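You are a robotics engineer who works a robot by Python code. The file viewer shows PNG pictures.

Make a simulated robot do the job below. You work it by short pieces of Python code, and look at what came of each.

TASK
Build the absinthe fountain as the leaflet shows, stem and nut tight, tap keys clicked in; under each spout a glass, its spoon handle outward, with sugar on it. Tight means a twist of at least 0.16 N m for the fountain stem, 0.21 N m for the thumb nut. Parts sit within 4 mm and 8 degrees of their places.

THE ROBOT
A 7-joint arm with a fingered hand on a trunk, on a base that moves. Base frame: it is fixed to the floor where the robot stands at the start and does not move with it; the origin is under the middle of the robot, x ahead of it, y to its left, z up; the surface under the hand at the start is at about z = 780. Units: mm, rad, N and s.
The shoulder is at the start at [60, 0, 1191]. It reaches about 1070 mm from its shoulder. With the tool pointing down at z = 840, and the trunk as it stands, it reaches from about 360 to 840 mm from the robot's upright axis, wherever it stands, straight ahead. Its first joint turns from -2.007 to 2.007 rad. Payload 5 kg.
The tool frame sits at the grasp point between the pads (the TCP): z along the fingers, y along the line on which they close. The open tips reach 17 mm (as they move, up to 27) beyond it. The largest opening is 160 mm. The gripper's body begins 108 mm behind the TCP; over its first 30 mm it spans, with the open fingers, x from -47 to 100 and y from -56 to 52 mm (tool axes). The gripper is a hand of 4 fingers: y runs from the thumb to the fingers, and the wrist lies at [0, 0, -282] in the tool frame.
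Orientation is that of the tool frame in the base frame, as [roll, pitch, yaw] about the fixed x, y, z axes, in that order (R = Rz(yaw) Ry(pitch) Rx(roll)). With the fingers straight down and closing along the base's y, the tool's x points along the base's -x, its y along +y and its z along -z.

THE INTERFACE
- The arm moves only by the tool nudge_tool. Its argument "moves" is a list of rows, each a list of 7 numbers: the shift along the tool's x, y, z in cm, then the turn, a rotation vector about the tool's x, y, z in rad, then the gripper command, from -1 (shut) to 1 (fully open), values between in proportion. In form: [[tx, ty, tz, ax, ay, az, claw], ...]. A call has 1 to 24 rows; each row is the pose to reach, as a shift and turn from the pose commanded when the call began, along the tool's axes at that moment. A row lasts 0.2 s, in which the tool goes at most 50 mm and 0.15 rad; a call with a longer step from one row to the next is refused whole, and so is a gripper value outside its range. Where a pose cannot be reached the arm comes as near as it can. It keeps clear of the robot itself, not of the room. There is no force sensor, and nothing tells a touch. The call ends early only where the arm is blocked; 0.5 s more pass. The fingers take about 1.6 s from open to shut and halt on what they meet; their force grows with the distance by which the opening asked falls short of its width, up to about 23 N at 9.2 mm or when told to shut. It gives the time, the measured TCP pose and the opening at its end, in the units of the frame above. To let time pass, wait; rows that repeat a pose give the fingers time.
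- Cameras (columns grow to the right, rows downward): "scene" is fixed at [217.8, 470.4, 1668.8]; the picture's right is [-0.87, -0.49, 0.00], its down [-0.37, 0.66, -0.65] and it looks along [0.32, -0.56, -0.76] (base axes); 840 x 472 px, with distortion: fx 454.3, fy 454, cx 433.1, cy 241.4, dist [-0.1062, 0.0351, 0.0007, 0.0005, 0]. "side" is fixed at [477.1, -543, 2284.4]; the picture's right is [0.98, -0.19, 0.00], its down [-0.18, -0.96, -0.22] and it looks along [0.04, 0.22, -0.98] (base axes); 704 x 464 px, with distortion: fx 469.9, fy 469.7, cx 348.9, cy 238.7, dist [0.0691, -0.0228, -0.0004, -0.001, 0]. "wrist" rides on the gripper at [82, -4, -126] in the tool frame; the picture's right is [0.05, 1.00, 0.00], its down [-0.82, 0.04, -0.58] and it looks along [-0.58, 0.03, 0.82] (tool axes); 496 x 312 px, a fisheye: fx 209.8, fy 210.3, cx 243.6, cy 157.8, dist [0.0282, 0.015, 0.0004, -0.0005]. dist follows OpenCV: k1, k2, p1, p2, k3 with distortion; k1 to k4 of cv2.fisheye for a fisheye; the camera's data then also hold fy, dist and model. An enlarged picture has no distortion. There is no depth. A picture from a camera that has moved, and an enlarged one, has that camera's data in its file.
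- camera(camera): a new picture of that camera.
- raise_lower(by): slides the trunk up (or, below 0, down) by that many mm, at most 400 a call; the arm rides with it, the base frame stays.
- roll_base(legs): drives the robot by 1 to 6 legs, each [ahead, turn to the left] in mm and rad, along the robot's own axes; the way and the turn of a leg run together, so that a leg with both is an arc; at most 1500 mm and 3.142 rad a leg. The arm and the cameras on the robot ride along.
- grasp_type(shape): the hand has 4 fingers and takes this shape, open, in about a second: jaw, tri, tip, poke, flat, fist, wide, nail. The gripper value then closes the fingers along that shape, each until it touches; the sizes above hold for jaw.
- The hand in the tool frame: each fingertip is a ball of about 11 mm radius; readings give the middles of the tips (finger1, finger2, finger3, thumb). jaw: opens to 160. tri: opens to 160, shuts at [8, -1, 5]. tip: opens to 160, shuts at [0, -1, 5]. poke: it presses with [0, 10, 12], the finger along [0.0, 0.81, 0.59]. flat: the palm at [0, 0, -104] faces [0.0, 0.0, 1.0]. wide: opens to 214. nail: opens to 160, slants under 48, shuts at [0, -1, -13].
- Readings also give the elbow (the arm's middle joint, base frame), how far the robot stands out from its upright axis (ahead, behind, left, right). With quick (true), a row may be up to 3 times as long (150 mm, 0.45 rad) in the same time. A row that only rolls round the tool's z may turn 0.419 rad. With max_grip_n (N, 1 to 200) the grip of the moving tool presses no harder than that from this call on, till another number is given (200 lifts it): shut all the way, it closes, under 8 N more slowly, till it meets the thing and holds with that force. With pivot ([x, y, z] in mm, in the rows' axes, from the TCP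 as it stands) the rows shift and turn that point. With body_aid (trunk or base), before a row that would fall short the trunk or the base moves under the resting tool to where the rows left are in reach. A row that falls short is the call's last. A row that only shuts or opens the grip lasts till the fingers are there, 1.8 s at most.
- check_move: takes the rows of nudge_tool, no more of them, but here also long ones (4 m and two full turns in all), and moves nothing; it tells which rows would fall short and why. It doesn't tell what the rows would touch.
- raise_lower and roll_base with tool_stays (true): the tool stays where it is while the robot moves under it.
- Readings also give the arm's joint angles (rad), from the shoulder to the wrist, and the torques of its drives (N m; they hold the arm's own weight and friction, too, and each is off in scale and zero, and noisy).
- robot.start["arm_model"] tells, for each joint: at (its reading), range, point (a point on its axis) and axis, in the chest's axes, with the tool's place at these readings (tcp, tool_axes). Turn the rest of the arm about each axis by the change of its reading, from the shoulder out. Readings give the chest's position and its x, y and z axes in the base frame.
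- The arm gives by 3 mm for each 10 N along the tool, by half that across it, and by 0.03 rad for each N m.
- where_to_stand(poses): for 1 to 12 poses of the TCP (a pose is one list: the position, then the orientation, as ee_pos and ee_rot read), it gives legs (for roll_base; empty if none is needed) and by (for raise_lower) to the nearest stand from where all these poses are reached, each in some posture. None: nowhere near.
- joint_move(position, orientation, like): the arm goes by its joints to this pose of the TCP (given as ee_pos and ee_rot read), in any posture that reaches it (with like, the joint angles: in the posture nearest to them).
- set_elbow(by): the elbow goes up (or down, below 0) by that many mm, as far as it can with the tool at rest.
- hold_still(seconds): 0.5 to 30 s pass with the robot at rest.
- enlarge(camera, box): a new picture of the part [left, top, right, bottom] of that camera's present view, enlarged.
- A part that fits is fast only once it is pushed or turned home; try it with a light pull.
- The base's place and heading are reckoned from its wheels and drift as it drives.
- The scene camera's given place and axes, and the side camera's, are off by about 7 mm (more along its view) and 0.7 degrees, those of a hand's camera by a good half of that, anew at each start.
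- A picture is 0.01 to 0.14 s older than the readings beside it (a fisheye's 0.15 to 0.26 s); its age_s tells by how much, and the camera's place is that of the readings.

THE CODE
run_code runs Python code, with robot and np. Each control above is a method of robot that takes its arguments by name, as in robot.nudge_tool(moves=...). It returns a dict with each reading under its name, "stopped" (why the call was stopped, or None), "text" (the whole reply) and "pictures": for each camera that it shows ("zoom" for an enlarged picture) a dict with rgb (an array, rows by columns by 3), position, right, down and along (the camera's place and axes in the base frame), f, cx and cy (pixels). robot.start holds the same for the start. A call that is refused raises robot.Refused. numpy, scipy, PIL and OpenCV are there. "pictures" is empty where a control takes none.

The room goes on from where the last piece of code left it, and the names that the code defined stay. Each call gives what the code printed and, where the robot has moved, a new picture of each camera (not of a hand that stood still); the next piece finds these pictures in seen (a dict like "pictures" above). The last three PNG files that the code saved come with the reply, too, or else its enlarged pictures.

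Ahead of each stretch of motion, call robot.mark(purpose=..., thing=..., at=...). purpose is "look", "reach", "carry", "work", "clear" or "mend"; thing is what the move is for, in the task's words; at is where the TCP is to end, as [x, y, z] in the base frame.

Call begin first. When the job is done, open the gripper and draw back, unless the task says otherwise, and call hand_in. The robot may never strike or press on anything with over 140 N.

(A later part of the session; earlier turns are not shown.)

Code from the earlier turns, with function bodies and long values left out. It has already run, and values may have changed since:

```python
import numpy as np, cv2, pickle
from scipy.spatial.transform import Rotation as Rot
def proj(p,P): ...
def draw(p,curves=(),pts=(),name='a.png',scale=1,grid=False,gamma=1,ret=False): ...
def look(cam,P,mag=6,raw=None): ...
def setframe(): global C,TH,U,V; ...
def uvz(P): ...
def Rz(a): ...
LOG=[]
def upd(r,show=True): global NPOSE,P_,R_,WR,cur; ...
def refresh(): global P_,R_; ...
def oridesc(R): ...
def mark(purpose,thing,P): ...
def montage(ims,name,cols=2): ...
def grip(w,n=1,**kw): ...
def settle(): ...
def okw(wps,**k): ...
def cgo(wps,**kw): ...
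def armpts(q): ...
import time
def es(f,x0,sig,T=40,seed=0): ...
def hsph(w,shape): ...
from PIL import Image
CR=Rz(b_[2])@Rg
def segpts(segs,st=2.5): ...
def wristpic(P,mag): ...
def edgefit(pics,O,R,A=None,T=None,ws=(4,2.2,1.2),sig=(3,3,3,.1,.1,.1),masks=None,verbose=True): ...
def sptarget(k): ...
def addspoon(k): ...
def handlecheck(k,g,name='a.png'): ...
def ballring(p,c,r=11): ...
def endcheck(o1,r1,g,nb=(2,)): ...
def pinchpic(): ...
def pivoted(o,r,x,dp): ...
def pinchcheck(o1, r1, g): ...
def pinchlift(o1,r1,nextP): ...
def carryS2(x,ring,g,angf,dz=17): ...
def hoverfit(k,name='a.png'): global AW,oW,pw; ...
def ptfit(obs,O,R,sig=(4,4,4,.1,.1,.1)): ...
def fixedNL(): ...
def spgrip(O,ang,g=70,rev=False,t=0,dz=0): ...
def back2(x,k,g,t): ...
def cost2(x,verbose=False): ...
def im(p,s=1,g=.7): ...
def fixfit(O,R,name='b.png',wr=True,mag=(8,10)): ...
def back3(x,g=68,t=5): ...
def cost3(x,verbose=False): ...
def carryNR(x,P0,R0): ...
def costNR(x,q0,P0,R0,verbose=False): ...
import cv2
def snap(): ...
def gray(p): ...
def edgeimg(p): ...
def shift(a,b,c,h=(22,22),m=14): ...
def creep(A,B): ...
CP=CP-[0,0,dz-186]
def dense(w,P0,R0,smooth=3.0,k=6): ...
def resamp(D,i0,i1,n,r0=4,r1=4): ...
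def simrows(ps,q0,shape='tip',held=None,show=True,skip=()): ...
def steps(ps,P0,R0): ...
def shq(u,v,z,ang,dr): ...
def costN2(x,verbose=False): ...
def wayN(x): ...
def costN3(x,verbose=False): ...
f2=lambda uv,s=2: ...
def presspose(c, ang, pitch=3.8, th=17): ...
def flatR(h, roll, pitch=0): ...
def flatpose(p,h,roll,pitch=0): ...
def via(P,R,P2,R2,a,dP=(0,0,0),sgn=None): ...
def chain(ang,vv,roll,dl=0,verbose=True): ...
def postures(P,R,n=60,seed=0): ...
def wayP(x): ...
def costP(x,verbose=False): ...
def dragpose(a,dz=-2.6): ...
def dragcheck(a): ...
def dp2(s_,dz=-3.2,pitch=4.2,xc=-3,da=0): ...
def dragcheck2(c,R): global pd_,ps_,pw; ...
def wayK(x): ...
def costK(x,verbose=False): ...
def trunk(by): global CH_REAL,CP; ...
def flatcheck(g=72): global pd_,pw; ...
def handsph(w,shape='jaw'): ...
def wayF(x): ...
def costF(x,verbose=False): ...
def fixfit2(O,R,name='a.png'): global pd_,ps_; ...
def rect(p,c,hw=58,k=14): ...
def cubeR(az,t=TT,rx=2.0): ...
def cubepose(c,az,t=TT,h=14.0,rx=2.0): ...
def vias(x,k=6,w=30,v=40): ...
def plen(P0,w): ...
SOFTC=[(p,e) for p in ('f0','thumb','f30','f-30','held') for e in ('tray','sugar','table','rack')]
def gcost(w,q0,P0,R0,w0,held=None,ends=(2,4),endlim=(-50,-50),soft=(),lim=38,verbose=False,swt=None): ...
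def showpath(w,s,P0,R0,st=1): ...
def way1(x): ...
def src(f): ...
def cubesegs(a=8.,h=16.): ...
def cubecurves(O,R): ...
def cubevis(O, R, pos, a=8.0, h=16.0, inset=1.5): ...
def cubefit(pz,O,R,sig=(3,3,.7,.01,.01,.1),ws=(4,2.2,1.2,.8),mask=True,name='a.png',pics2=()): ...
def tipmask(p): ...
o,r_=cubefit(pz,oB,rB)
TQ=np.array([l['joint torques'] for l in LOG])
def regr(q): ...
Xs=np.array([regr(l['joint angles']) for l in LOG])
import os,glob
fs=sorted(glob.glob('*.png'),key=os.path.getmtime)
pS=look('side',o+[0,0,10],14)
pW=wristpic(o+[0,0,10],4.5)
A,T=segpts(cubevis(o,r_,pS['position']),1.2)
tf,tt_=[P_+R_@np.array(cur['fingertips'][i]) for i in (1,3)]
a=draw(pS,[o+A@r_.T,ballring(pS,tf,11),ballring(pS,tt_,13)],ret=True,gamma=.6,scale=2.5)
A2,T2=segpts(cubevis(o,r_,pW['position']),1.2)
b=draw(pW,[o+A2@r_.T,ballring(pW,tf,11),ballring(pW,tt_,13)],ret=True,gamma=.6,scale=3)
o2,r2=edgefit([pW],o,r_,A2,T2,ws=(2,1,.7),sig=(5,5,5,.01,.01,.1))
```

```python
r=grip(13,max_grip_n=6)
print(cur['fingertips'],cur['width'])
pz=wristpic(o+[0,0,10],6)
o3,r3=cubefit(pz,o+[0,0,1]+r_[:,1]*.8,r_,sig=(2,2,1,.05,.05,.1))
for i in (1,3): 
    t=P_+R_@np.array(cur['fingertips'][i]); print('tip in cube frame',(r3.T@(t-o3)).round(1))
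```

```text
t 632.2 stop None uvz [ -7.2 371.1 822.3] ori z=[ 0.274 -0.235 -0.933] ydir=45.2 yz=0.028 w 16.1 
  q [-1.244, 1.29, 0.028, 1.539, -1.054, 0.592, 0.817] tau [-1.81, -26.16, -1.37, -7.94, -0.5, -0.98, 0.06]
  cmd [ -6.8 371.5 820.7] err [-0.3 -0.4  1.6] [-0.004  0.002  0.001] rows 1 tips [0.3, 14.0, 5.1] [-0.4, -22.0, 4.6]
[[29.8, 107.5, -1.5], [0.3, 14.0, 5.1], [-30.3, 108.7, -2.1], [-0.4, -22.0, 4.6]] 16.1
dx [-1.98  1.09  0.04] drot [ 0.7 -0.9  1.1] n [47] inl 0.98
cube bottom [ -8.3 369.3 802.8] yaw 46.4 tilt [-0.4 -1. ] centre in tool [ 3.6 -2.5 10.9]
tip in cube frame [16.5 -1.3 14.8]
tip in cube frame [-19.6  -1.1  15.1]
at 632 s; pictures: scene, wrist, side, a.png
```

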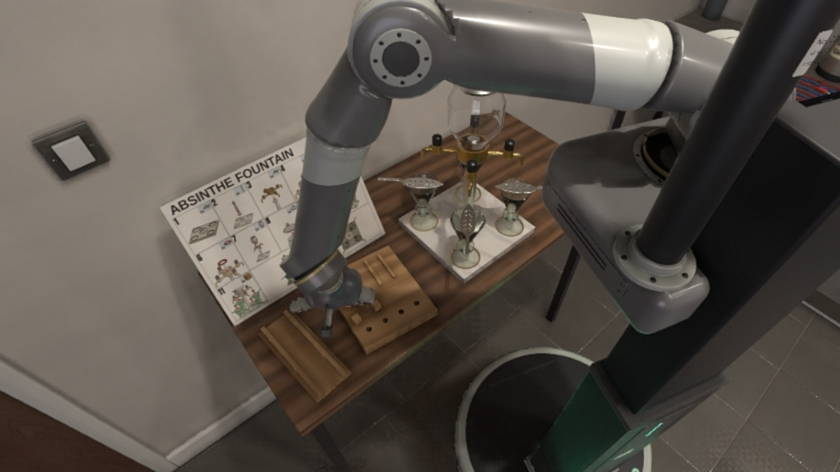

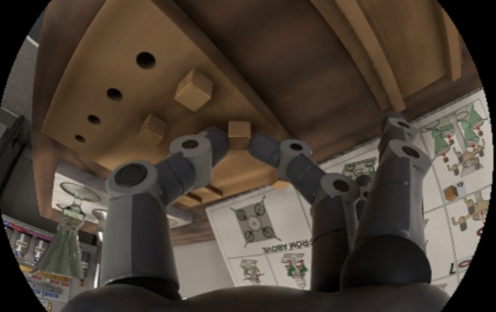

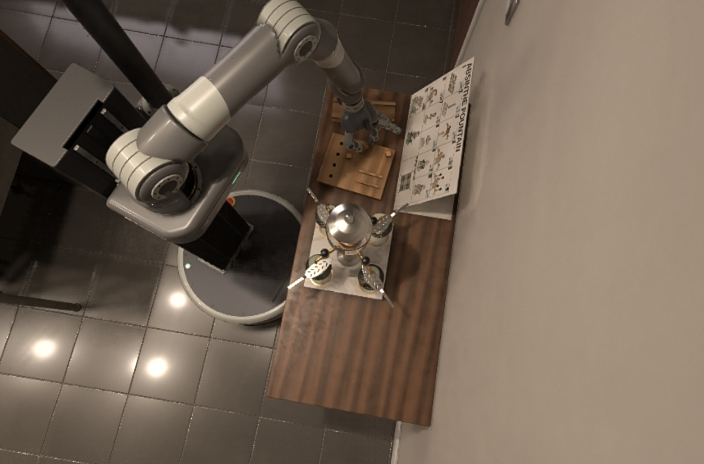

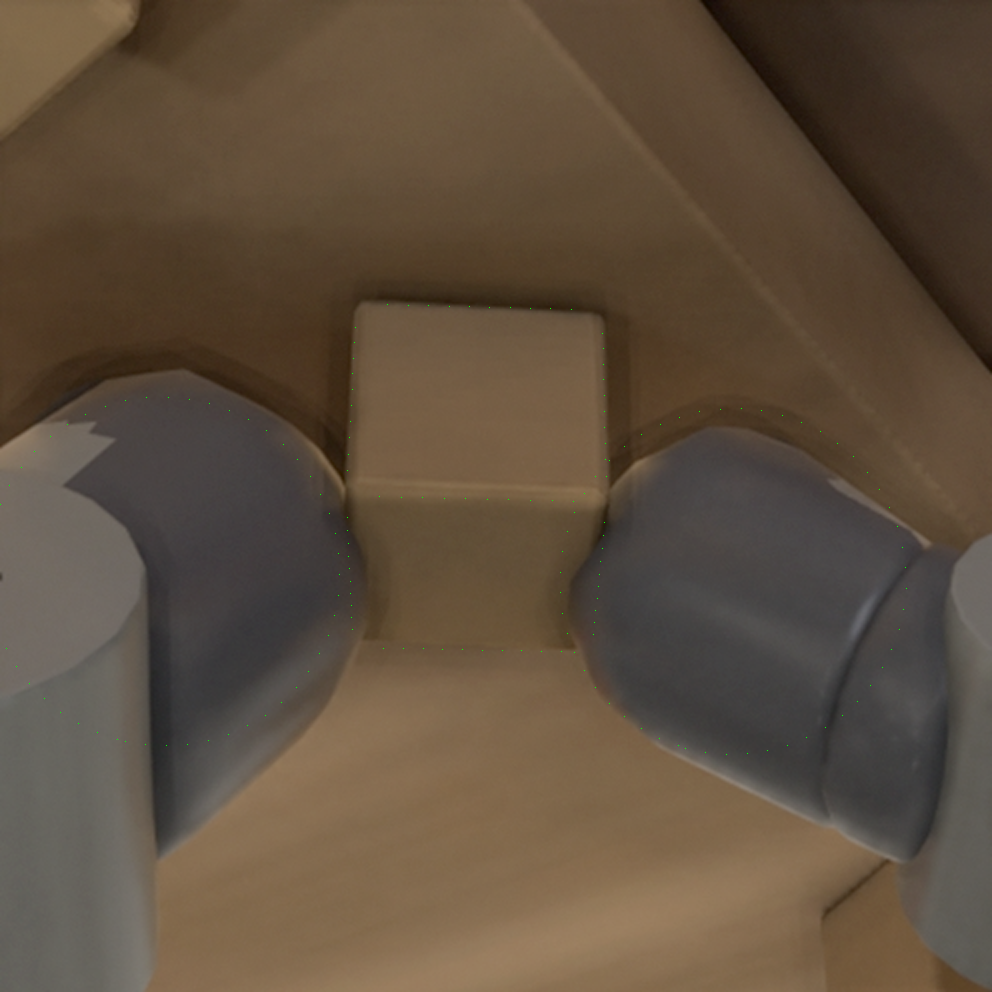

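```python
def held_cube(Ot,Rt): return np.array([np.r_[Ot+8*Rt[:,2],12.]])
def intool(o,r): return R_.T@(o-P_),R_.T@r
OT,RT=intool(o3,r3)
AZ={'NL':-45,'FL':-135,'FR':135,'NR':45}
def placepose(k,Ot,Rt,c=None,az=None,dz=0):
    # tool pose that sets the cube upright, square to the spoon
    az=AZ[k] if az is None else az; Rn=cubeR(az); Rc=Rn@Rt
    y=np.degrees(np.arctan2(Rc[1,0],Rc[0,0])-TH); y2=az+90*np.round((y-az)/90)
    R=Rz(TH+np.radians(y2))@Rt.T; c=sptarget(k) if c is None else c
    return c+[0,0,dz]-R@Ot,R
Pp,Rp=placepose('NL',OT,RT); print(uvz(Pp),oridesc(Rp))
q0=np.array(cur['joint angles']); HC=held_cube(OT,RT)
Pl=P_+[0,0,35]
def wayB(x): return [(Pl,CR,None,14)]+[(a[0],a[1],None,34) for a in vias(x)]+[(Pp-Rp[:,2]*55,Rp,None,30),(Pp-Rp[:,2]*16,Rp,None,14)]
def gc(w,**k): return gcost([(a[0],a[1],13,a[3]) for a in w],q0,CP,CR,13,held=HC,soft=SOFTC,**k)
x0=np.array([-50,280,960,-45,21,0.])
c,s=gc(wayB(x0),verbose=True,ends=(4,6)); print(c)
showpath(wayB(x0),s,CP,CR)
```

```text
[-76.657  81.194 950.472] z=[ 0.261 -0.257 -0.93 ] ydir=43.9 yz=0.011
rows 19 err 0.4 marg 0.06 q [-1.75  1.1  -0.8   2.47 -0.93 -0.44  1.3 ] sw -46 dqmax 0.33 [(10, 14, 'thumb/tapNL'), (12, 14, 'held/tapNL'), (12, 18, 'held/NL'), (15, 18, 'f0/NL'), (16, 15, 'f0/tapNL'), (16, 18, 'thumb/NL'), (27, 15, 'wrist/chest'), (27, 18, 'held/spoonNL'), (34, 18, 'thumb/spoonNL'), (35, 18, 'palm/tapNL')]
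39.12529737345451
0 [ -7. 372. 822.] min -18 held sugar [-1.25  1.29  0.02  1.54 -1.06  0.59  0.83]
1 [ -7. 371. 832.] min -8 held sugar [-1.25  1.26  0.03  1.56 -1.05  0.59  0.82]
2 [ -7. 371. 846.] min 5 held sugar [-1.24  1.23  0.03  1.59 -1.05  0.6   0.81]
3 [-10. 366. 862.] min 21 held sugar [-1.24  1.19  0.03  1.64 -1.05  0.6   0.81]
4 [-18. 348. 884.] min 43 held sugar [-1.24  1.12  0.02  1.73 -1.06  0.57  0.83]
5 [-28. 327. 907.] min 67 held sugar [-1.24  1.04  0.01  1.83 -1.07  0.55  0.85]
6 [-38. 306. 931.] min 91 held sugar [-1.24  0.96 -0.    1.93 -1.07  0.53  0.87]
7 [-47. 285. 953.] min 114 thumb spoonNL [-1.23  0.89 -0.01  2.01 -1.08  0.51  0.88]
8 [-55. 259. 965.] min 98 thumb spoonNL [-1.24  0.84 -0.04  2.1  -1.1   0.47  0.92]
9 [-61. 232. 971.] min 81 thumb spoonNL [-1.26  0.81 -0.1   2.18 -1.14  0.4   0.99]
10 [-67. 204. 977.] min 65 thumb spoonNL [-1.29  0.78 -0.16  2.25 -1.19  0.33  1.07]
11 [-73. 177. 983.] min 50 thumb spoonNL [-1.34  0.76 -0.25  2.32 -1.26  0.24  1.17]
12 [-79. 149. 989.] min 38 thumb spoonNL [-1.43  0.77 -0.39  2.39 -1.35  0.13  1.32]
13 [-85. 122. 996.] min 21 thumb tapNL [-1.72  0.89 -0.72  2.46 -1.33 -0.2   1.52]
14 [-89.  99. 998.] min 10 thumb tapNL [-1.76  0.94 -0.8   2.5  -1.14 -0.3   1.38]
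15 [-87.  92. 989.] min 12 thumb tapNL [-1.77  1.   -0.81  2.5  -1.05 -0.36  1.34]
16 [-84.  88. 976.] min 17 thumb tapNL [-1.76  1.06 -0.81  2.48 -0.98 -0.41  1.31]
17 [-81.  86. 967.] min 14 held NL [-1.75  1.1  -0.8   2.47 -0.93 -0.44  1.3 ]
18 [-81.  85. 965.] min 12 held NL [-1.75  1.1  -0.8   2.47 -0.93 -0.44  1.3 ]
at 632 s; pictures: none, as the robot has not moved
```

```python
SOFTP=lambda k:[(a,b) for a in ('held','f0','thumb') for b in (k,'spoon'+k)]
def gc2(w,k,q0,P0,R0,held,ends,lim=32,w0=13,verbose=False,endlim=(-50,-50)):
    return gcost([(a[0],a[1],w0 if a[2] is None else a[2],a[3]) for a in w],q0,P0,R0,w0,held=held,soft=SOFTC+SOFTP(k),ends=ends,lim=lim,verbose=verbose,endlim=endlim)
out=-np.array([np.cos(TH+np.radians(-45)),np.sin(TH+np.radians(-45)),0])
def wayB(x): return [(Pl,CR,None,14)]+[(a[0],a[1],None,v) for a,v in zip(vias(x),(34,28))]+[(Pp+out*5+[0,0,14],Rp,None,14)]
f=lambda x:gc2(wayB(x),'NL',q0,CP,CR,HC,(4,1),lim=26)[0]
xB=es(f,[-55,270,950,-45,21,0,-108,120,985,-45,21,0],[15,20,15,8,5,5,8,8,8,6,4,4],T=45)
c,s=gc2(wayB(xB),'NL',q0,CP,CR,HC,(4,1),lim=26,verbose=True); showpath(wayB(xB),s,CP,CR); print(okw(wayB(xB)))
```

```text
evals 649 cost 29.0 [ -60.  157. 1000.  -24.   13.   32.  -96.   93.  965.  -56.   22.    0.]
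rows 17 err 0.2 marg 0.10 q [-1.7   1.06 -0.76  2.47 -0.87 -0.38  1.18] sw -42 dqmax 0.16 [(21, 16, 'thumb/tapNL'), (27, 15, 'f0/tapNL'), (31, 16, 'wrist/chest'), (34, 16, 'palm/tapNL'), (35, 16, 'held/tapNL'), (37, 0, 'f-30/leaflet'), (39, 16, 'f-30/tapNL'), (40, 16, 'fore/chest'), (44, 16, 'box/stem'), (44, 16, 'box/tapNL')]
0 [ -7. 372. 822.] min -18 held sugar [-1.25  1.29  0.02  1.54 -1.06  0.59  0.83]
1 [ -7. 371. 833.] min -8 held sugar [-1.25  1.26  0.03  1.56 -1.05  0.59  0.82]
2 [ -7. 371. 847.] min 6 held sugar [-1.24  1.23  0.03  1.59 -1.05  0.6   0.81]
3 [ -9. 362. 862.] min 21 held sugar [-1.24  1.18  0.03  1.65 -1.05  0.58  0.83]
4 [-16. 337. 880.] min 39 held sugar [-1.23  1.11 -0.    1.76 -1.06  0.5   0.9 ]
5 [-22. 310. 898.] min 58 held sugar [-1.22  1.04 -0.03  1.88 -1.08  0.41  0.97]
6 [-29. 282. 916.] min 83 held sugar [-1.22  0.97 -0.08  1.99 -1.09  0.33  1.04]
7 [-36. 255. 935.] min 84 thumb spoonNL [-1.23  0.9  -0.13  2.09 -1.11  0.24  1.11]
8 [-42. 228. 953.] min 74 thumb spoonNL [-1.24  0.84 -0.19  2.19 -1.13  0.15  1.17]
9 [-49. 200. 971.] min 67 thumb spoonNL [-1.26  0.78 -0.27  2.27 -1.14  0.06  1.21]
10 [-56. 173. 989.] min 55 thumb NL [-1.27  0.73 -0.35  2.35 -1.15 -0.03  1.24]
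11 [-65. 148. 994.] min 37 thumb tapNL [-1.34  0.73 -0.44  2.4  -1.13 -0.08  1.25]
12 [-77. 126. 983.] min 26 thumb tapNL [-1.44  0.8  -0.52  2.42 -1.07 -0.09  1.25]
13 [-89. 105. 971.] min 16 held spoonNL [-1.52  0.88 -0.56  2.43 -1.01 -0.1   1.26]
14 [-90.  91. 965.] min 12 held NL [-1.62  0.97 -0.65  2.45 -0.96 -0.2   1.25]
15 [-82.  86. 965.] min 12 held NL [-1.69  1.05 -0.74  2.46 -0.89 -0.36  1.2 ]
16 [-80.  85. 964.] min 12 held NL [-1.7   1.06 -0.76  2.47 -0.87 -0.38  1.18]
(True, 'every row is in reach')
at 632 s; pictures: scene, wrist, side
```

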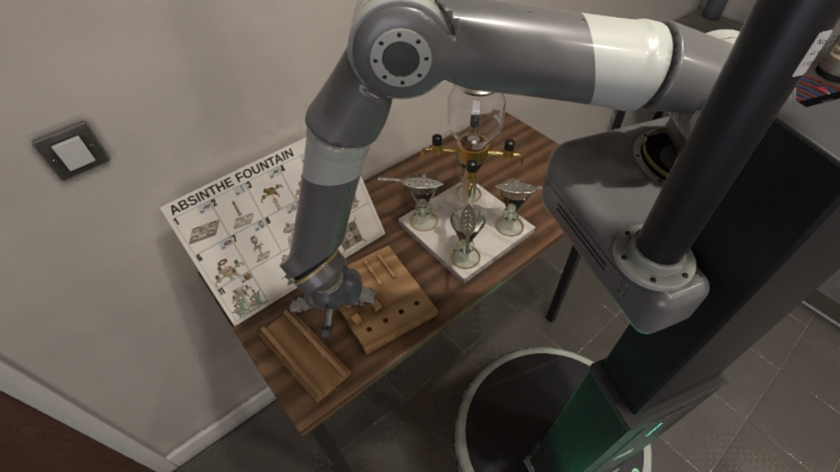

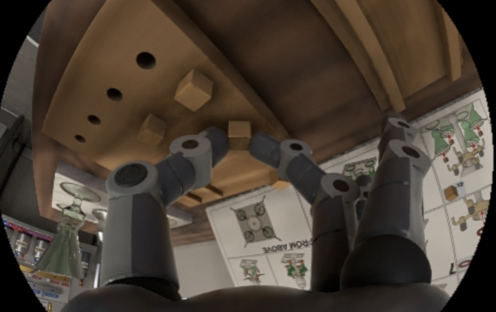

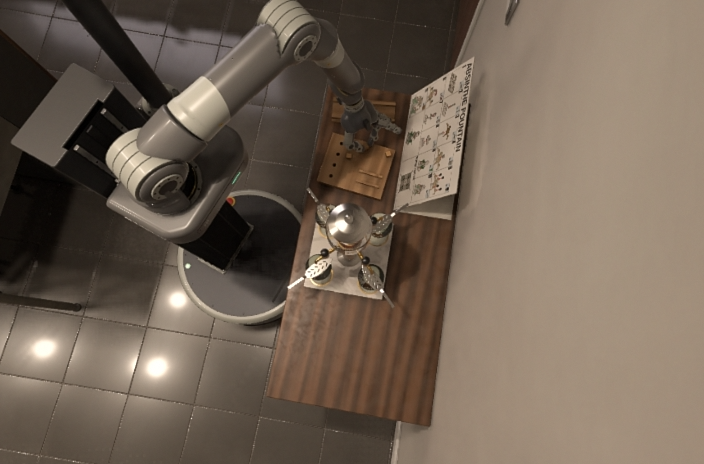

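```python
mark('carry','sugar cube',Pp)
r=cgo([(Pl,CR,None,10)],smooth=1.6)
def inhand(Ot,Rt,sig=(1.5,1.5,1.5,.08,.08,.08),mag=6):
    pz=wristpic(P_+R_@(Ot+10*Rt[:,2]),mag)
    o,r=cubefit(pz,P_+R_@Ot,R_@Rt,sig=sig,ws=(2.5,1.5,1,.7))
    print('tips in cube frame',[(r.T@(P_+R_@np.array(cur['fingertips'][i])-o)).round(1) for i in (1,3)],'w',cur['width'])
    return intool(o,r)
OT1,RT1=inhand(OT,RT)
```

```text
t 633.9 stop None uvz [ -5.4 372.5 857.4] ori z=[ 0.277 -0.226 -0.934] ydir=45.4 yz=0.036 w 13.6 
  q [-1.239, 1.203, 0.031, 1.607, -1.047, 0.6, 0.801] tau [-1.45, -28.69, -2.01, -7.74, -0.42, 0.39, -0.01]
  cmd [ -7.2 371.1 857.3] err [1.7 1.3 0.1] [ 0.005 -0.001  0.003] rows 6 tips [0.5, 15.3, 6.2] [0.1, -20.7, 3.7]
dx [ 0.3  -0.23 -0.88] drot [ 0.1 -0.2 -1. ] n [48] inl 0.96
cube bottom [ -6.1 370.9 837. ] yaw 45.5 tilt [-0.6 -1.7] centre in tool [ 3.7 -2.3 11.8]
tips in cube frame [array([17.5, -1. , 14.5]), array([-18.5,  -0.4,  16.7])] w 13.6
at 634 s; pictures: scene, wrist, side, a.png
```

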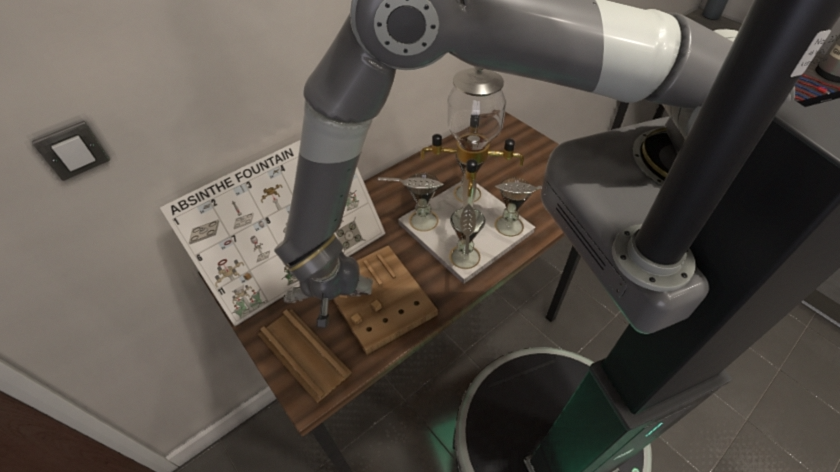

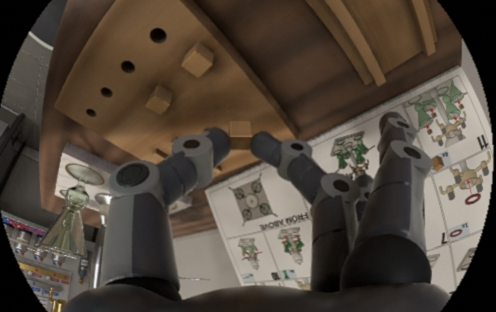

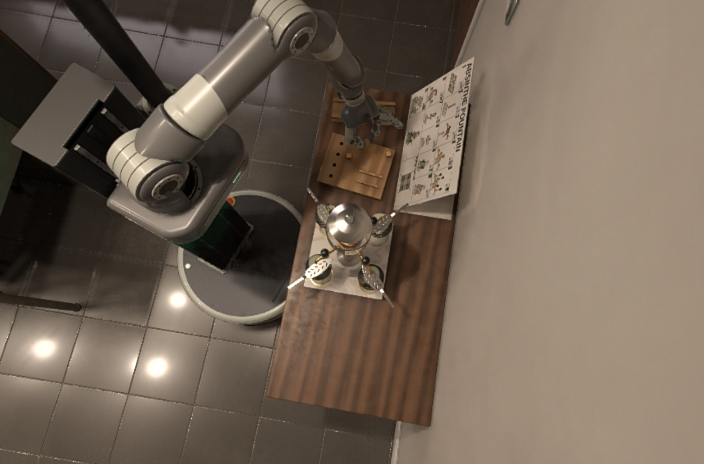

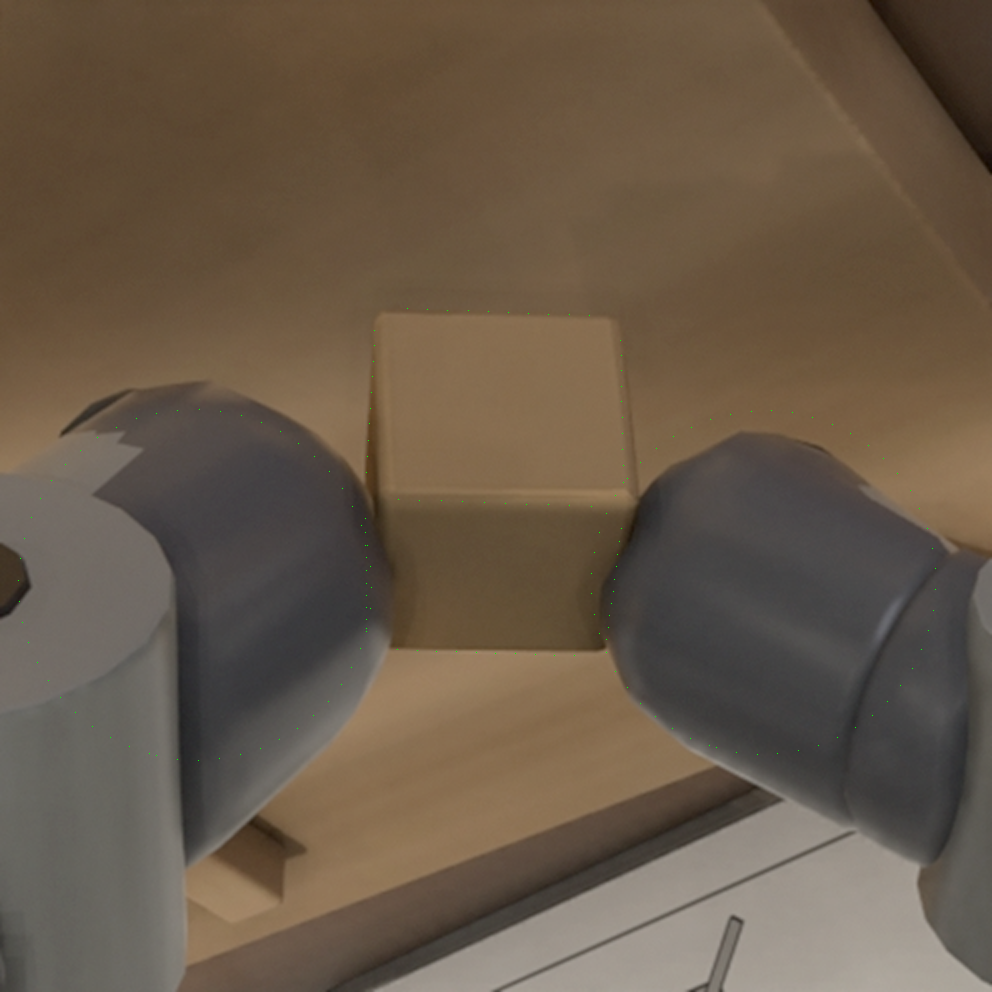

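```python
pa=wristpic(P_+R_@(OT1+10*RT1[:,2]),6)
time.sleep(1.0)
pb=wristpic(P_+R_@(OT1+10*RT1[:,2]),6)
def cubefit2(pz,O,R,sig=(2,2,2,.15,.15,.15),n=3):
    o,r=O,R
    for it in range(n):
        segs=cubevis2(o,r,pz['position']); A,T=segpts(segs,1.0)
        o,r=edgefit([pz],o,r,A,T,ws=(1.5,.9,.6) if it==0 else (.8,.5),sig=sig,masks=[tipmask2(pz)],verbose=(it==n-1))
    return o,r,A
def cubevis2(O,R,pos,inset=1.2):
    c=R.T@(np.array(pos)-O)-[0,0,8]; segs=[]
    for ax in range(3):
        o=[i for i in range(3) if i!=ax]
        for s0 in (-1,1):
            for s1 in (-1,1):
                g0=s0*c[o[0]]>8; g1=s1*c[o[1]]>8
                if g0 or g1:
                    n=np.zeros(3); n[o[0]]=s0; n[o[1]]=s1
                    if g0 and g1 and min(s0*c[o[0]],s1*c[o[1]])<30: continue
                    A=n*(8-.4); d=c/np.linalg.norm(c); e=np.zeros(3); e[ax]=1
                    if g0 and g1: A=A+.4*n/1.414
                    else:
                        m=np.cross(d,e); m/=np.linalg.norm(m); A=A+.4*m*np.sign(m@n)
                    segs.append((A-e*(8-inset)+[0,0,8],A+e*(8-inset)+[0,0,8]))
    return segs
def tipmask2(p):
    def m(A,uv):
        c=np.array([P_+R_@np.array(cur['fingertips'][i]) for i in (1,3)]); pc=proj(p,c); rr=p['f']*np.array([11.,13.])/np.linalg.norm(c-p['position'],axis=1)
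        return (np.linalg.norm(uv[:,None]-pc[None],axis=2)>rr).all(1)
    return m
def hdesc(o,r): print('tilt',np.degrees(Rz(-TH)@r[:,2])[:2].round(1),'yaw %.1f'%np.degrees(np.arctan2(r[1,0],r[0,0])-TH),'centre in tool',(R_.T@(o+8*r[:,2]-P_)).round(1),'tips',[(r.T@(P_+R_@np.array(cur['fingertips'][i])-o)).round(1) for i in (1,3)])
ims=[]
for p in (pa,pb):
    o,r_,A=cubefit2(p,P_+R_@OT1,R_@RT1); hdesc(o,r_)
    a=np.array(draw(p,[o+A@r_.T],ret=True,gamma=.6,scale=4)); ims.append(a[500:1500,550:1500])
montage(ims,'m.png')
print(np.abs(pa['rgb'].astype(float)-pb['rgb']).mean())
```

```text
dx [ 0.04 -0.19 -0.13] drot [-0.1 -0.2  0.3] n [63] inl 1.0
tilt [ 0.4 -2. ] yaw 47.3 centre in tool [ 2.6 -2.  13.7] tips [array([17.2,  0.3, 16. ]), array([-18.8,   2.1,  17.9])]
dx [ 0.02 -0.24 -0.16] drot [-0.1 -0.1  0.1] n [63] inl 1.0
tilt [ 0.3 -1.9] yaw 47.2 centre in tool [ 2.6 -2.  13.7] tips [array([17.2,  0.3, 16. ]), array([-18.8,   2.1,  17.9])]
5.134012963926465
at 634 s; pictures: m.png
```

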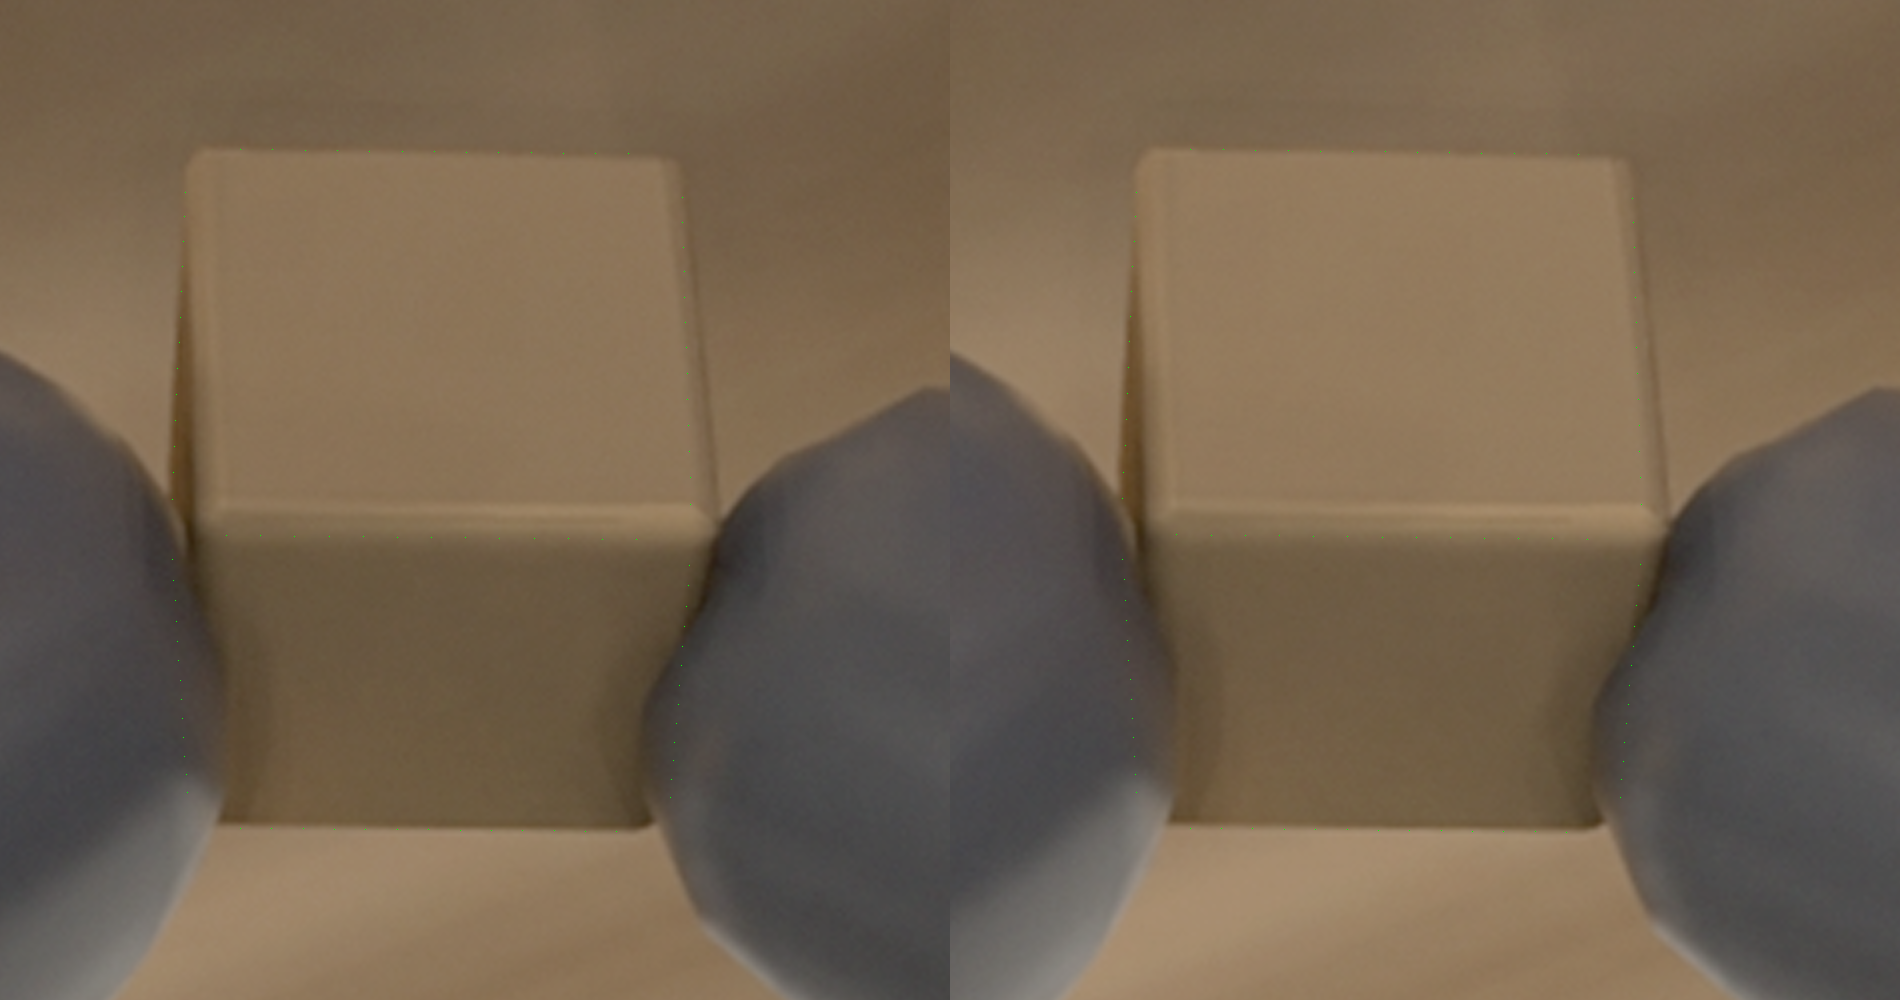

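```python
o,r_=P_+R_@OT1,R_@RT1
tf,tt_=[P_+R_@np.array(cur['fingertips'][i]) for i in (1,3)]
pS2=look('side',o+[0,0,10],20); pC2=look('scene',o+[0,0,10],12)
A,T=segpts(cubevis(o,r_,pS2['position']),1.2)
a=draw(pS2,[o+A@r_.T,ballring(pS2,tf,11),ballring(pS2,tt_,13)],ret=True,gamma=.6,scale=2.5)
Image.fromarray(np.array(a)).save('a.png')
A,T=segpts(cubevis(o,r_,pC2['position']),1.2)
a=draw(pC2,[o+A@r_.T,ballring(pC2,tf,11),ballring(pC2,tt_,13)],ret=True,gamma=.6,scale=2)
Image.fromarray(np.array(a)).save('b.png'); print(pS2['f']/np.linalg.norm(pS2['position']-o)*2.5)
```

```text
11.60016289138927
at 634 s; pictures: a.png, b.png
```

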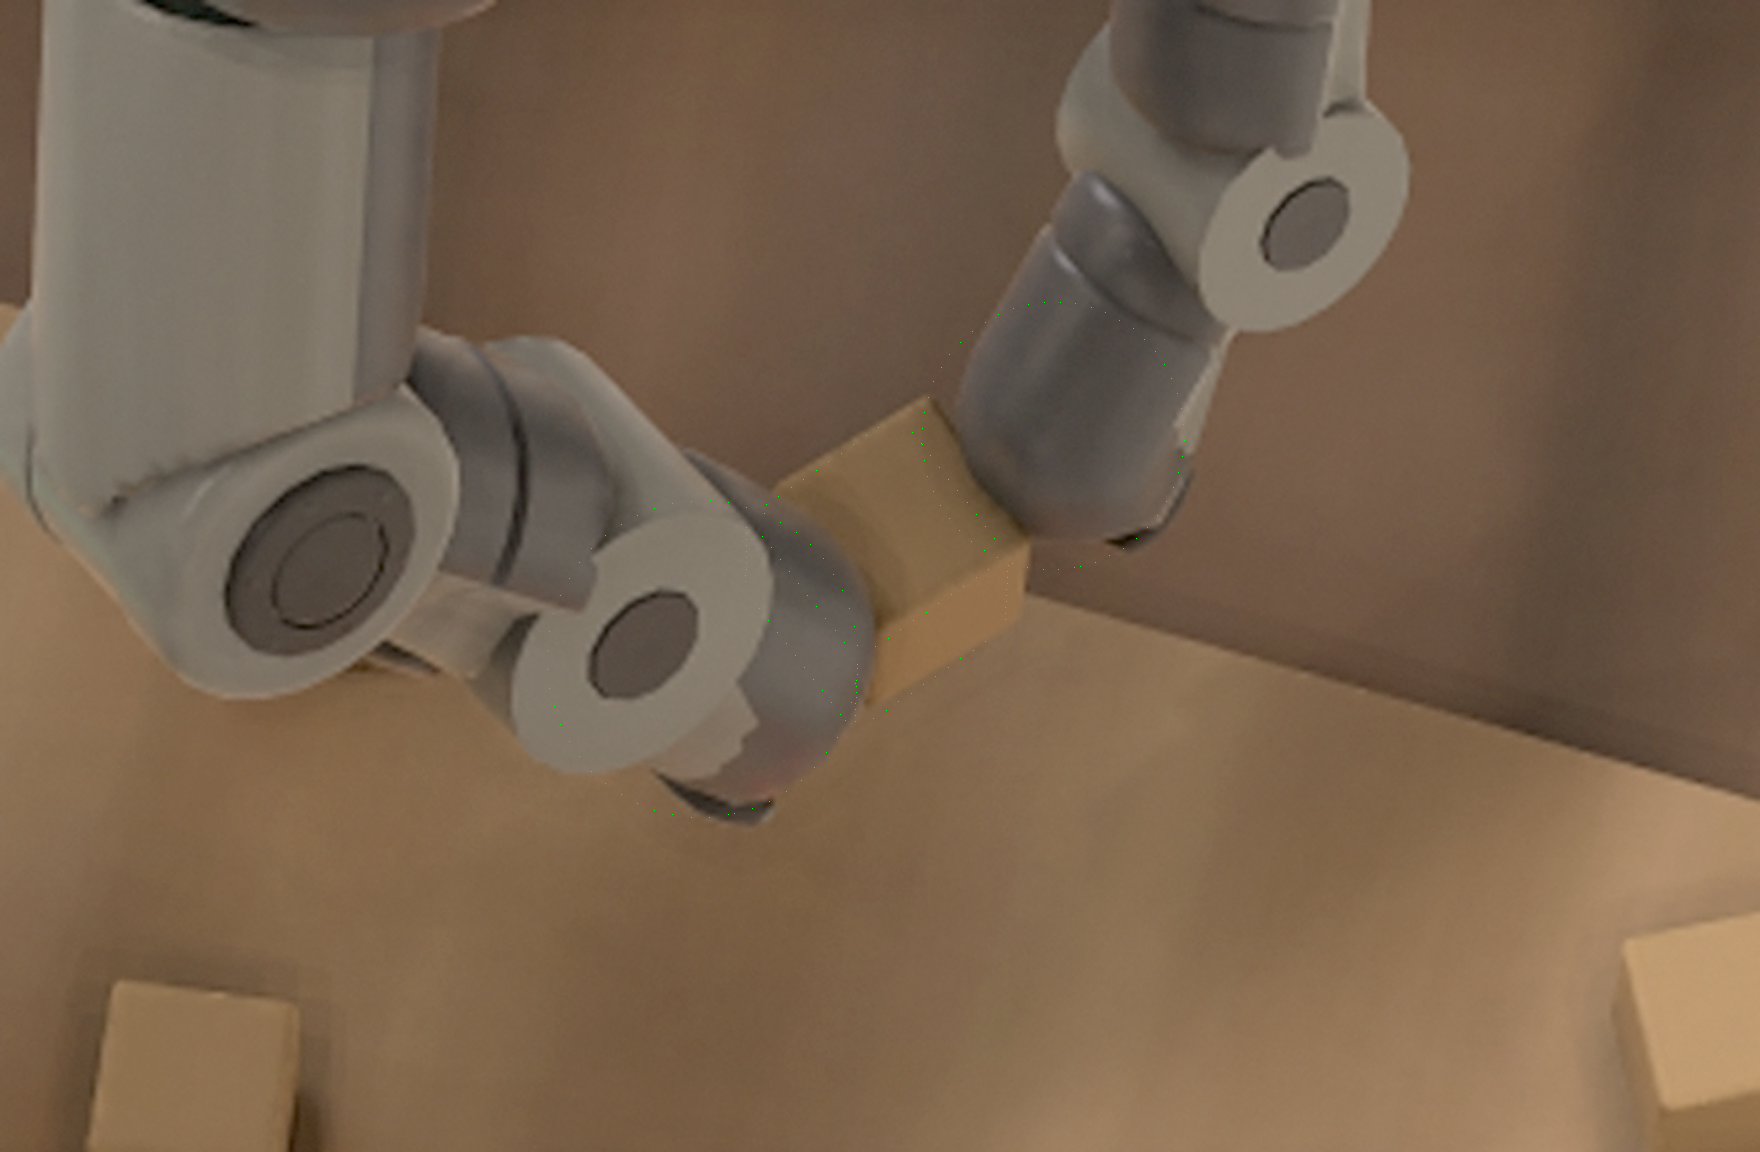

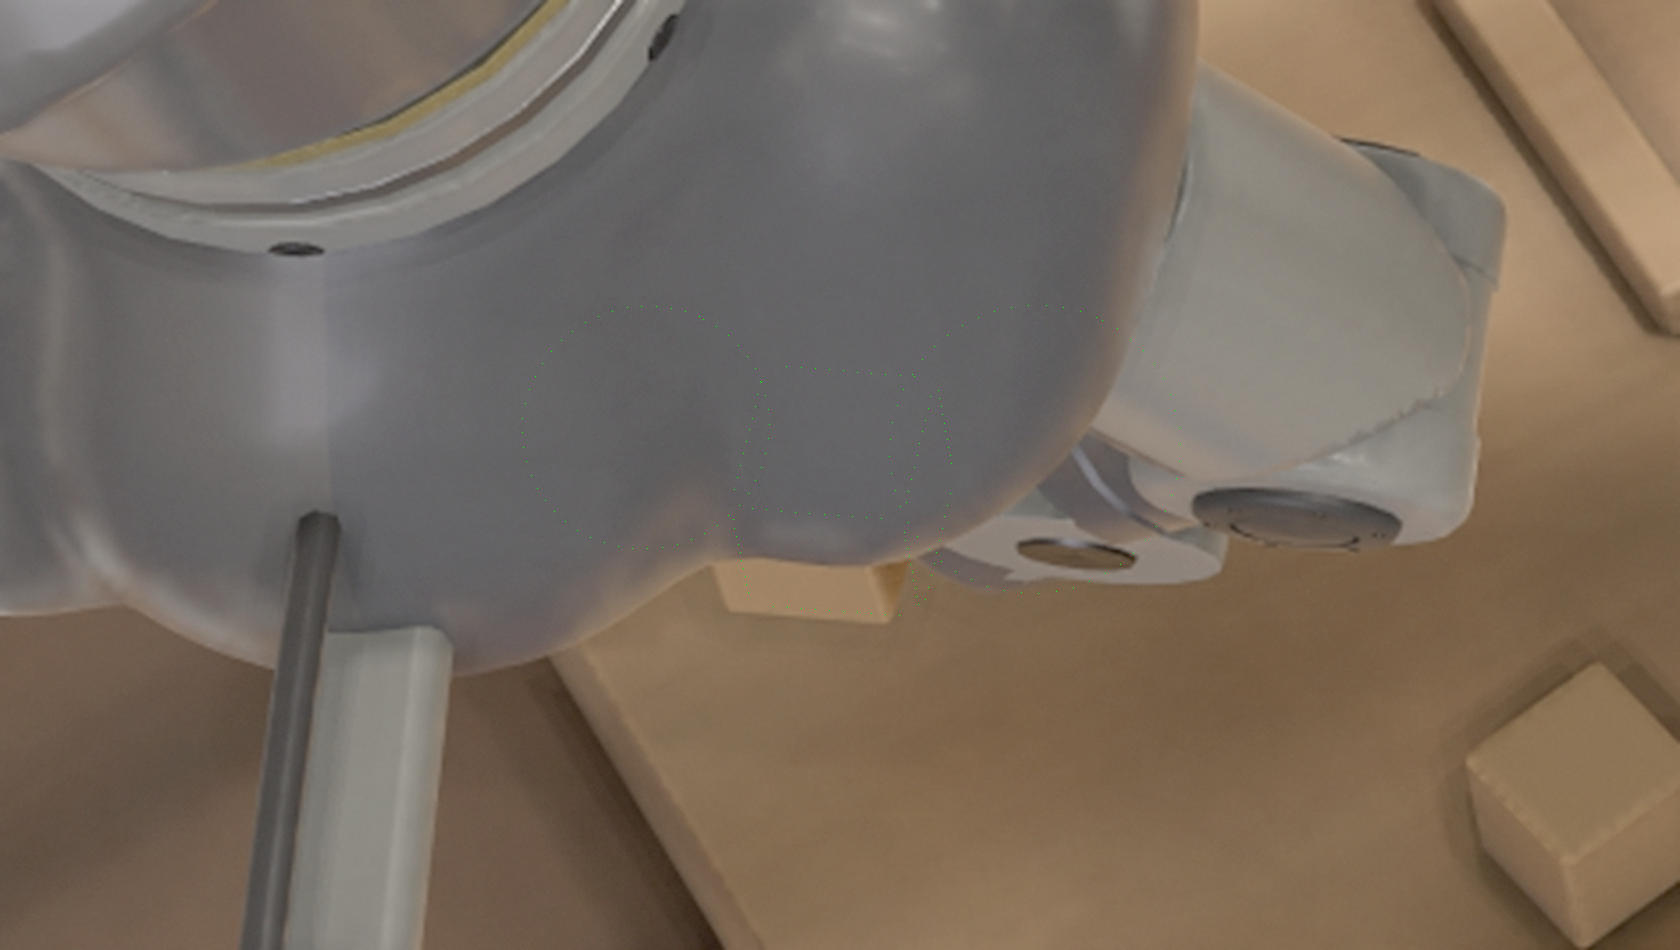

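```python
upd(robot.hold_still(seconds=1.0))
pc=wristpic(P_+R_@(OT1+10*RT1[:,2]),6)
def flow(p1,p2,box):
    l,t,r,b=box; g=lambda p:cv2.GaussianBlur(np.log(p['rgb'].astype(np.float32).mean(2)+10),(0,0),1.2)
    M=np.eye(2,3,dtype=np.float32); M[:,2]=[l,t]
    cc,M=cv2.findTransformECC(g(p1)[t:b,l:r],g(p2),M,cv2.MOTION_EUCLIDEAN,(3,100,1e-6),None,1)
    c=np.array([(r-l)/2,(b-t)/2,1]); return (M@c-[l+c[0],t+c[1]]).round(2),np.degrees(np.arcsin(M[1,0])).round(2)
print('cube',flow(pb,pc,(175,148,325,260)),'thumb',flow(pb,pc,(30,185,165,300)),'finger',flow(pb,pc,(335,210,470,330)))
montage([im(pb,4,.6)[500:1500,550:1500],im(pc,4,.6)[500:1500,550:1500]],'m.png')
```

```text
t 634.9 stop None uvz [ -5.5 372.4 857.2] ori z=[ 0.275 -0.229 -0.934] ydir=45.2 yz=0.033 w 15.2 
  q [-1.239, 1.204, 0.031, 1.607, -1.047, 0.6, 0.799] tau [-1.95, -28.39, -2.38, -7.43, -0.49, 0.25, -0.09]
cube (array([-2.19,  0.46]), np.float32(0.09)) thumb (array([-1.97,  0.66]), np.float32(-0.05)) finger (array([-1.8 ,  0.44]), np.float32(0.04))
at 635 s; pictures: scene, wrist, side, m.png
```

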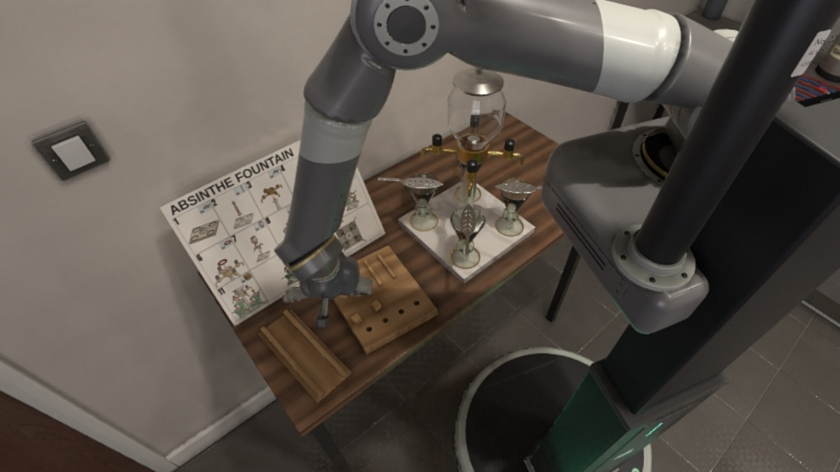

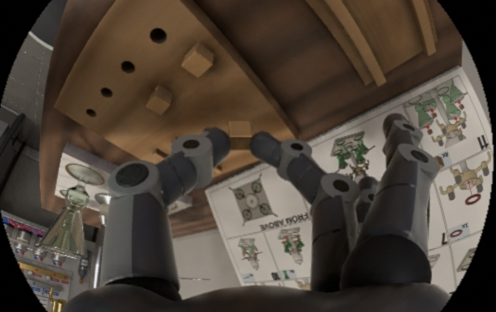

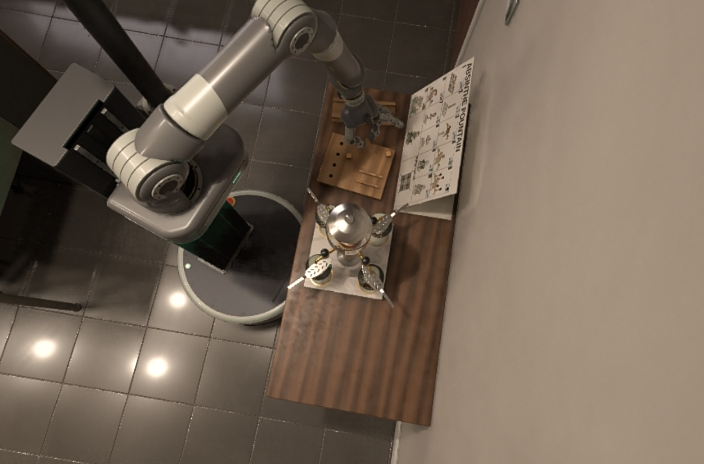

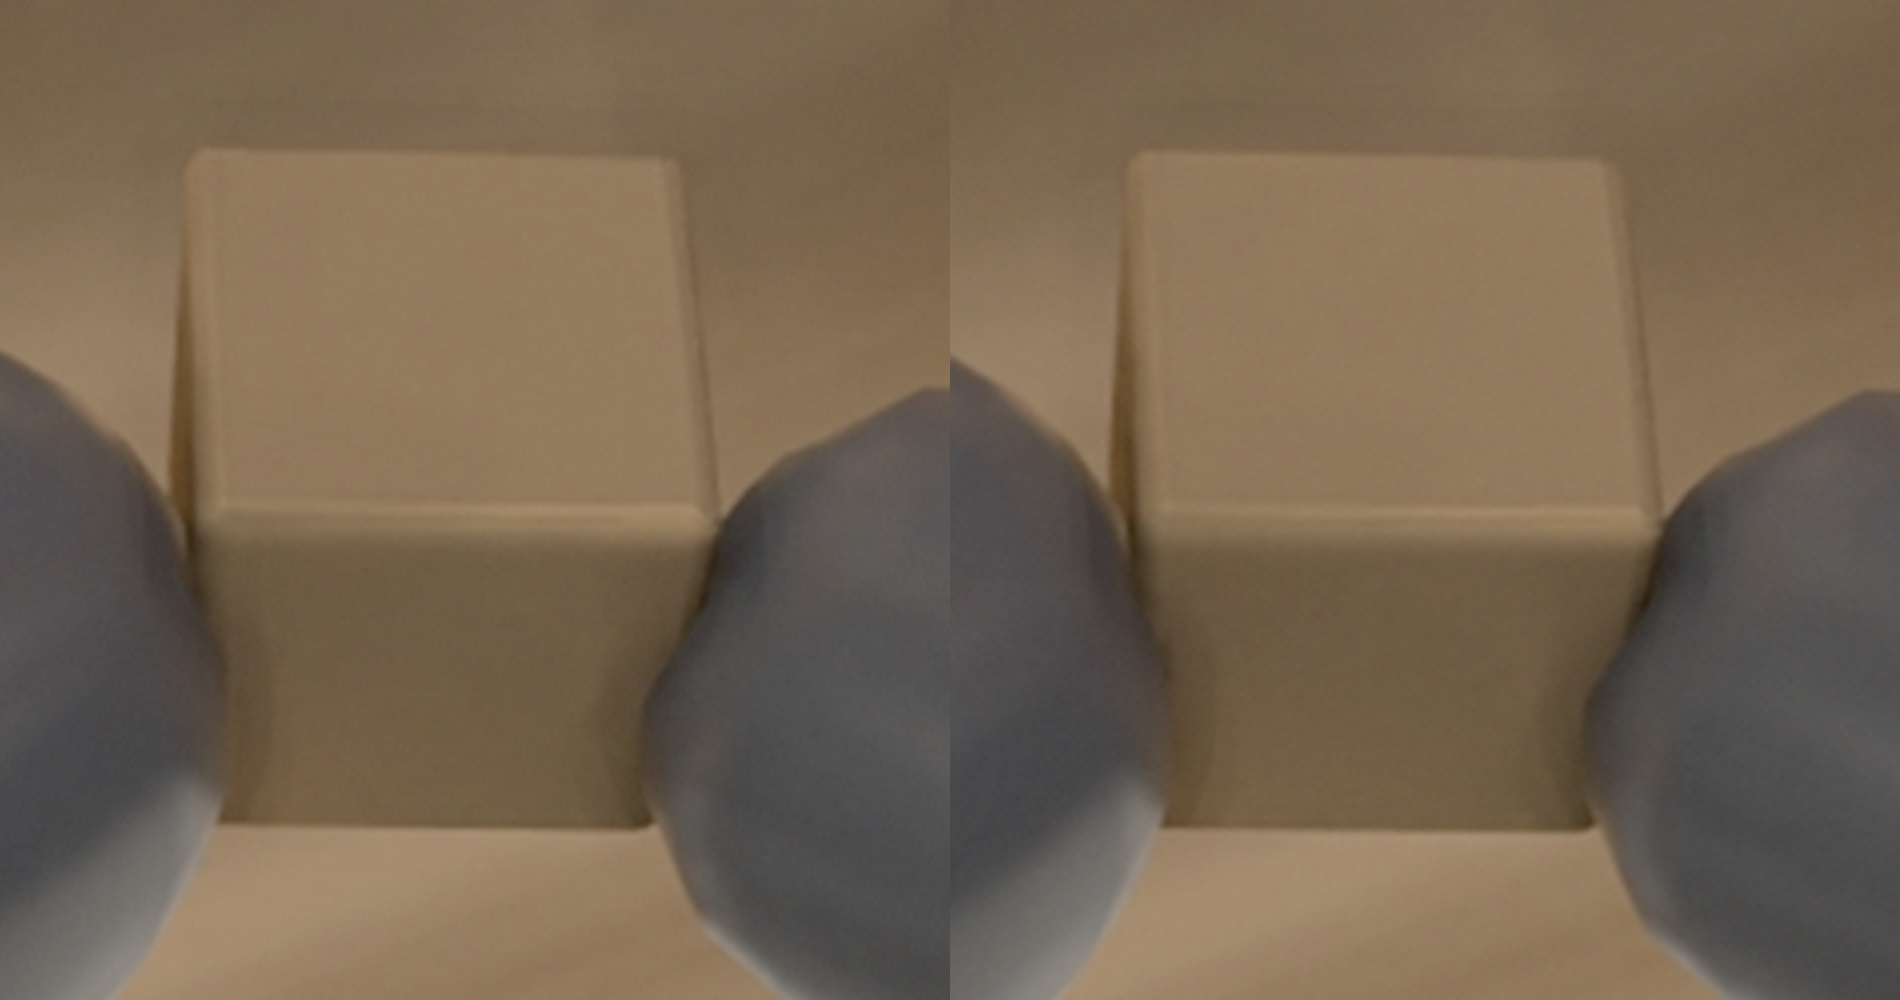

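```python
Pp,Rp=placepose('NL',OT1,RT1); print(uvz(Pp),oridesc(Rp))
q0=np.array(cur['joint angles']); HC=held_cube(OT1,RT1)
w=wayB(xB)[1:]
c,s=gc2(w,'NL',q0,CP,CR,HC,(2,1),lim=26,verbose=True)
r=cgo(w); settle()
OT2,RT2=inhand(OT1,RT1)
pz=wristpic(sptarget('NL'),3.0)
Image.fromarray(im(pz,3)).save('b.png')
```

```text
[-77.045  81.261 951.343] z=[ 0.265 -0.257 -0.93 ] ydir=44.9 yz=0.007
rows 15 err 0.1 marg 0.10 q [-1.71  1.07 -0.76  2.47 -0.87 -0.39  1.17] sw -43 dqmax 0.14 [(20, 14, 'thumb/tapNL'), (27, 14, 'f0/tapNL'), (30, 14, 'wrist/chest'), (35, 14, 'held/tapNL'), (35, 14, 'palm/tapNL'), (39, 14, 'fore/chest'), (40, 14, 'f-30/tapNL')]
t 638.2 stop None uvz [-81.3  85.3 966.2] ori z=[ 0.264 -0.266 -0.927] ydir=44.9 yz=-0.001 w 14.7 
  q [-1.702, 1.063, -0.754, 2.468, -0.866, -0.374, 1.157] tau [-2.52, -16.29, -10.01, 0.23, 0.01, 0.48, -0.04]
  cmd [-80.6  84.8 965.3] err [-0.7  0.5  0.9] [-0.01   0.001 -0.001] rows 15 tips [0.5, 15.3, 6.2] [0.1, -20.7, 3.7]
dx [-0.21 -0.18 -0.19] drot [1.5 2.1 0. ] n [48] inl 1.0
cube bottom [-82.2  82.6 945.7] yaw 44.9 tilt [2.6 0.9] centre in tool [ 3.4 -2.2 12.1]
tips in cube frame [array([17.2, -0.4, 15.3]), array([-18.9,   0.2,  16.2])] w 14.7
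at 639 s; pictures: scene, wrist, side, a.png, b.png
```

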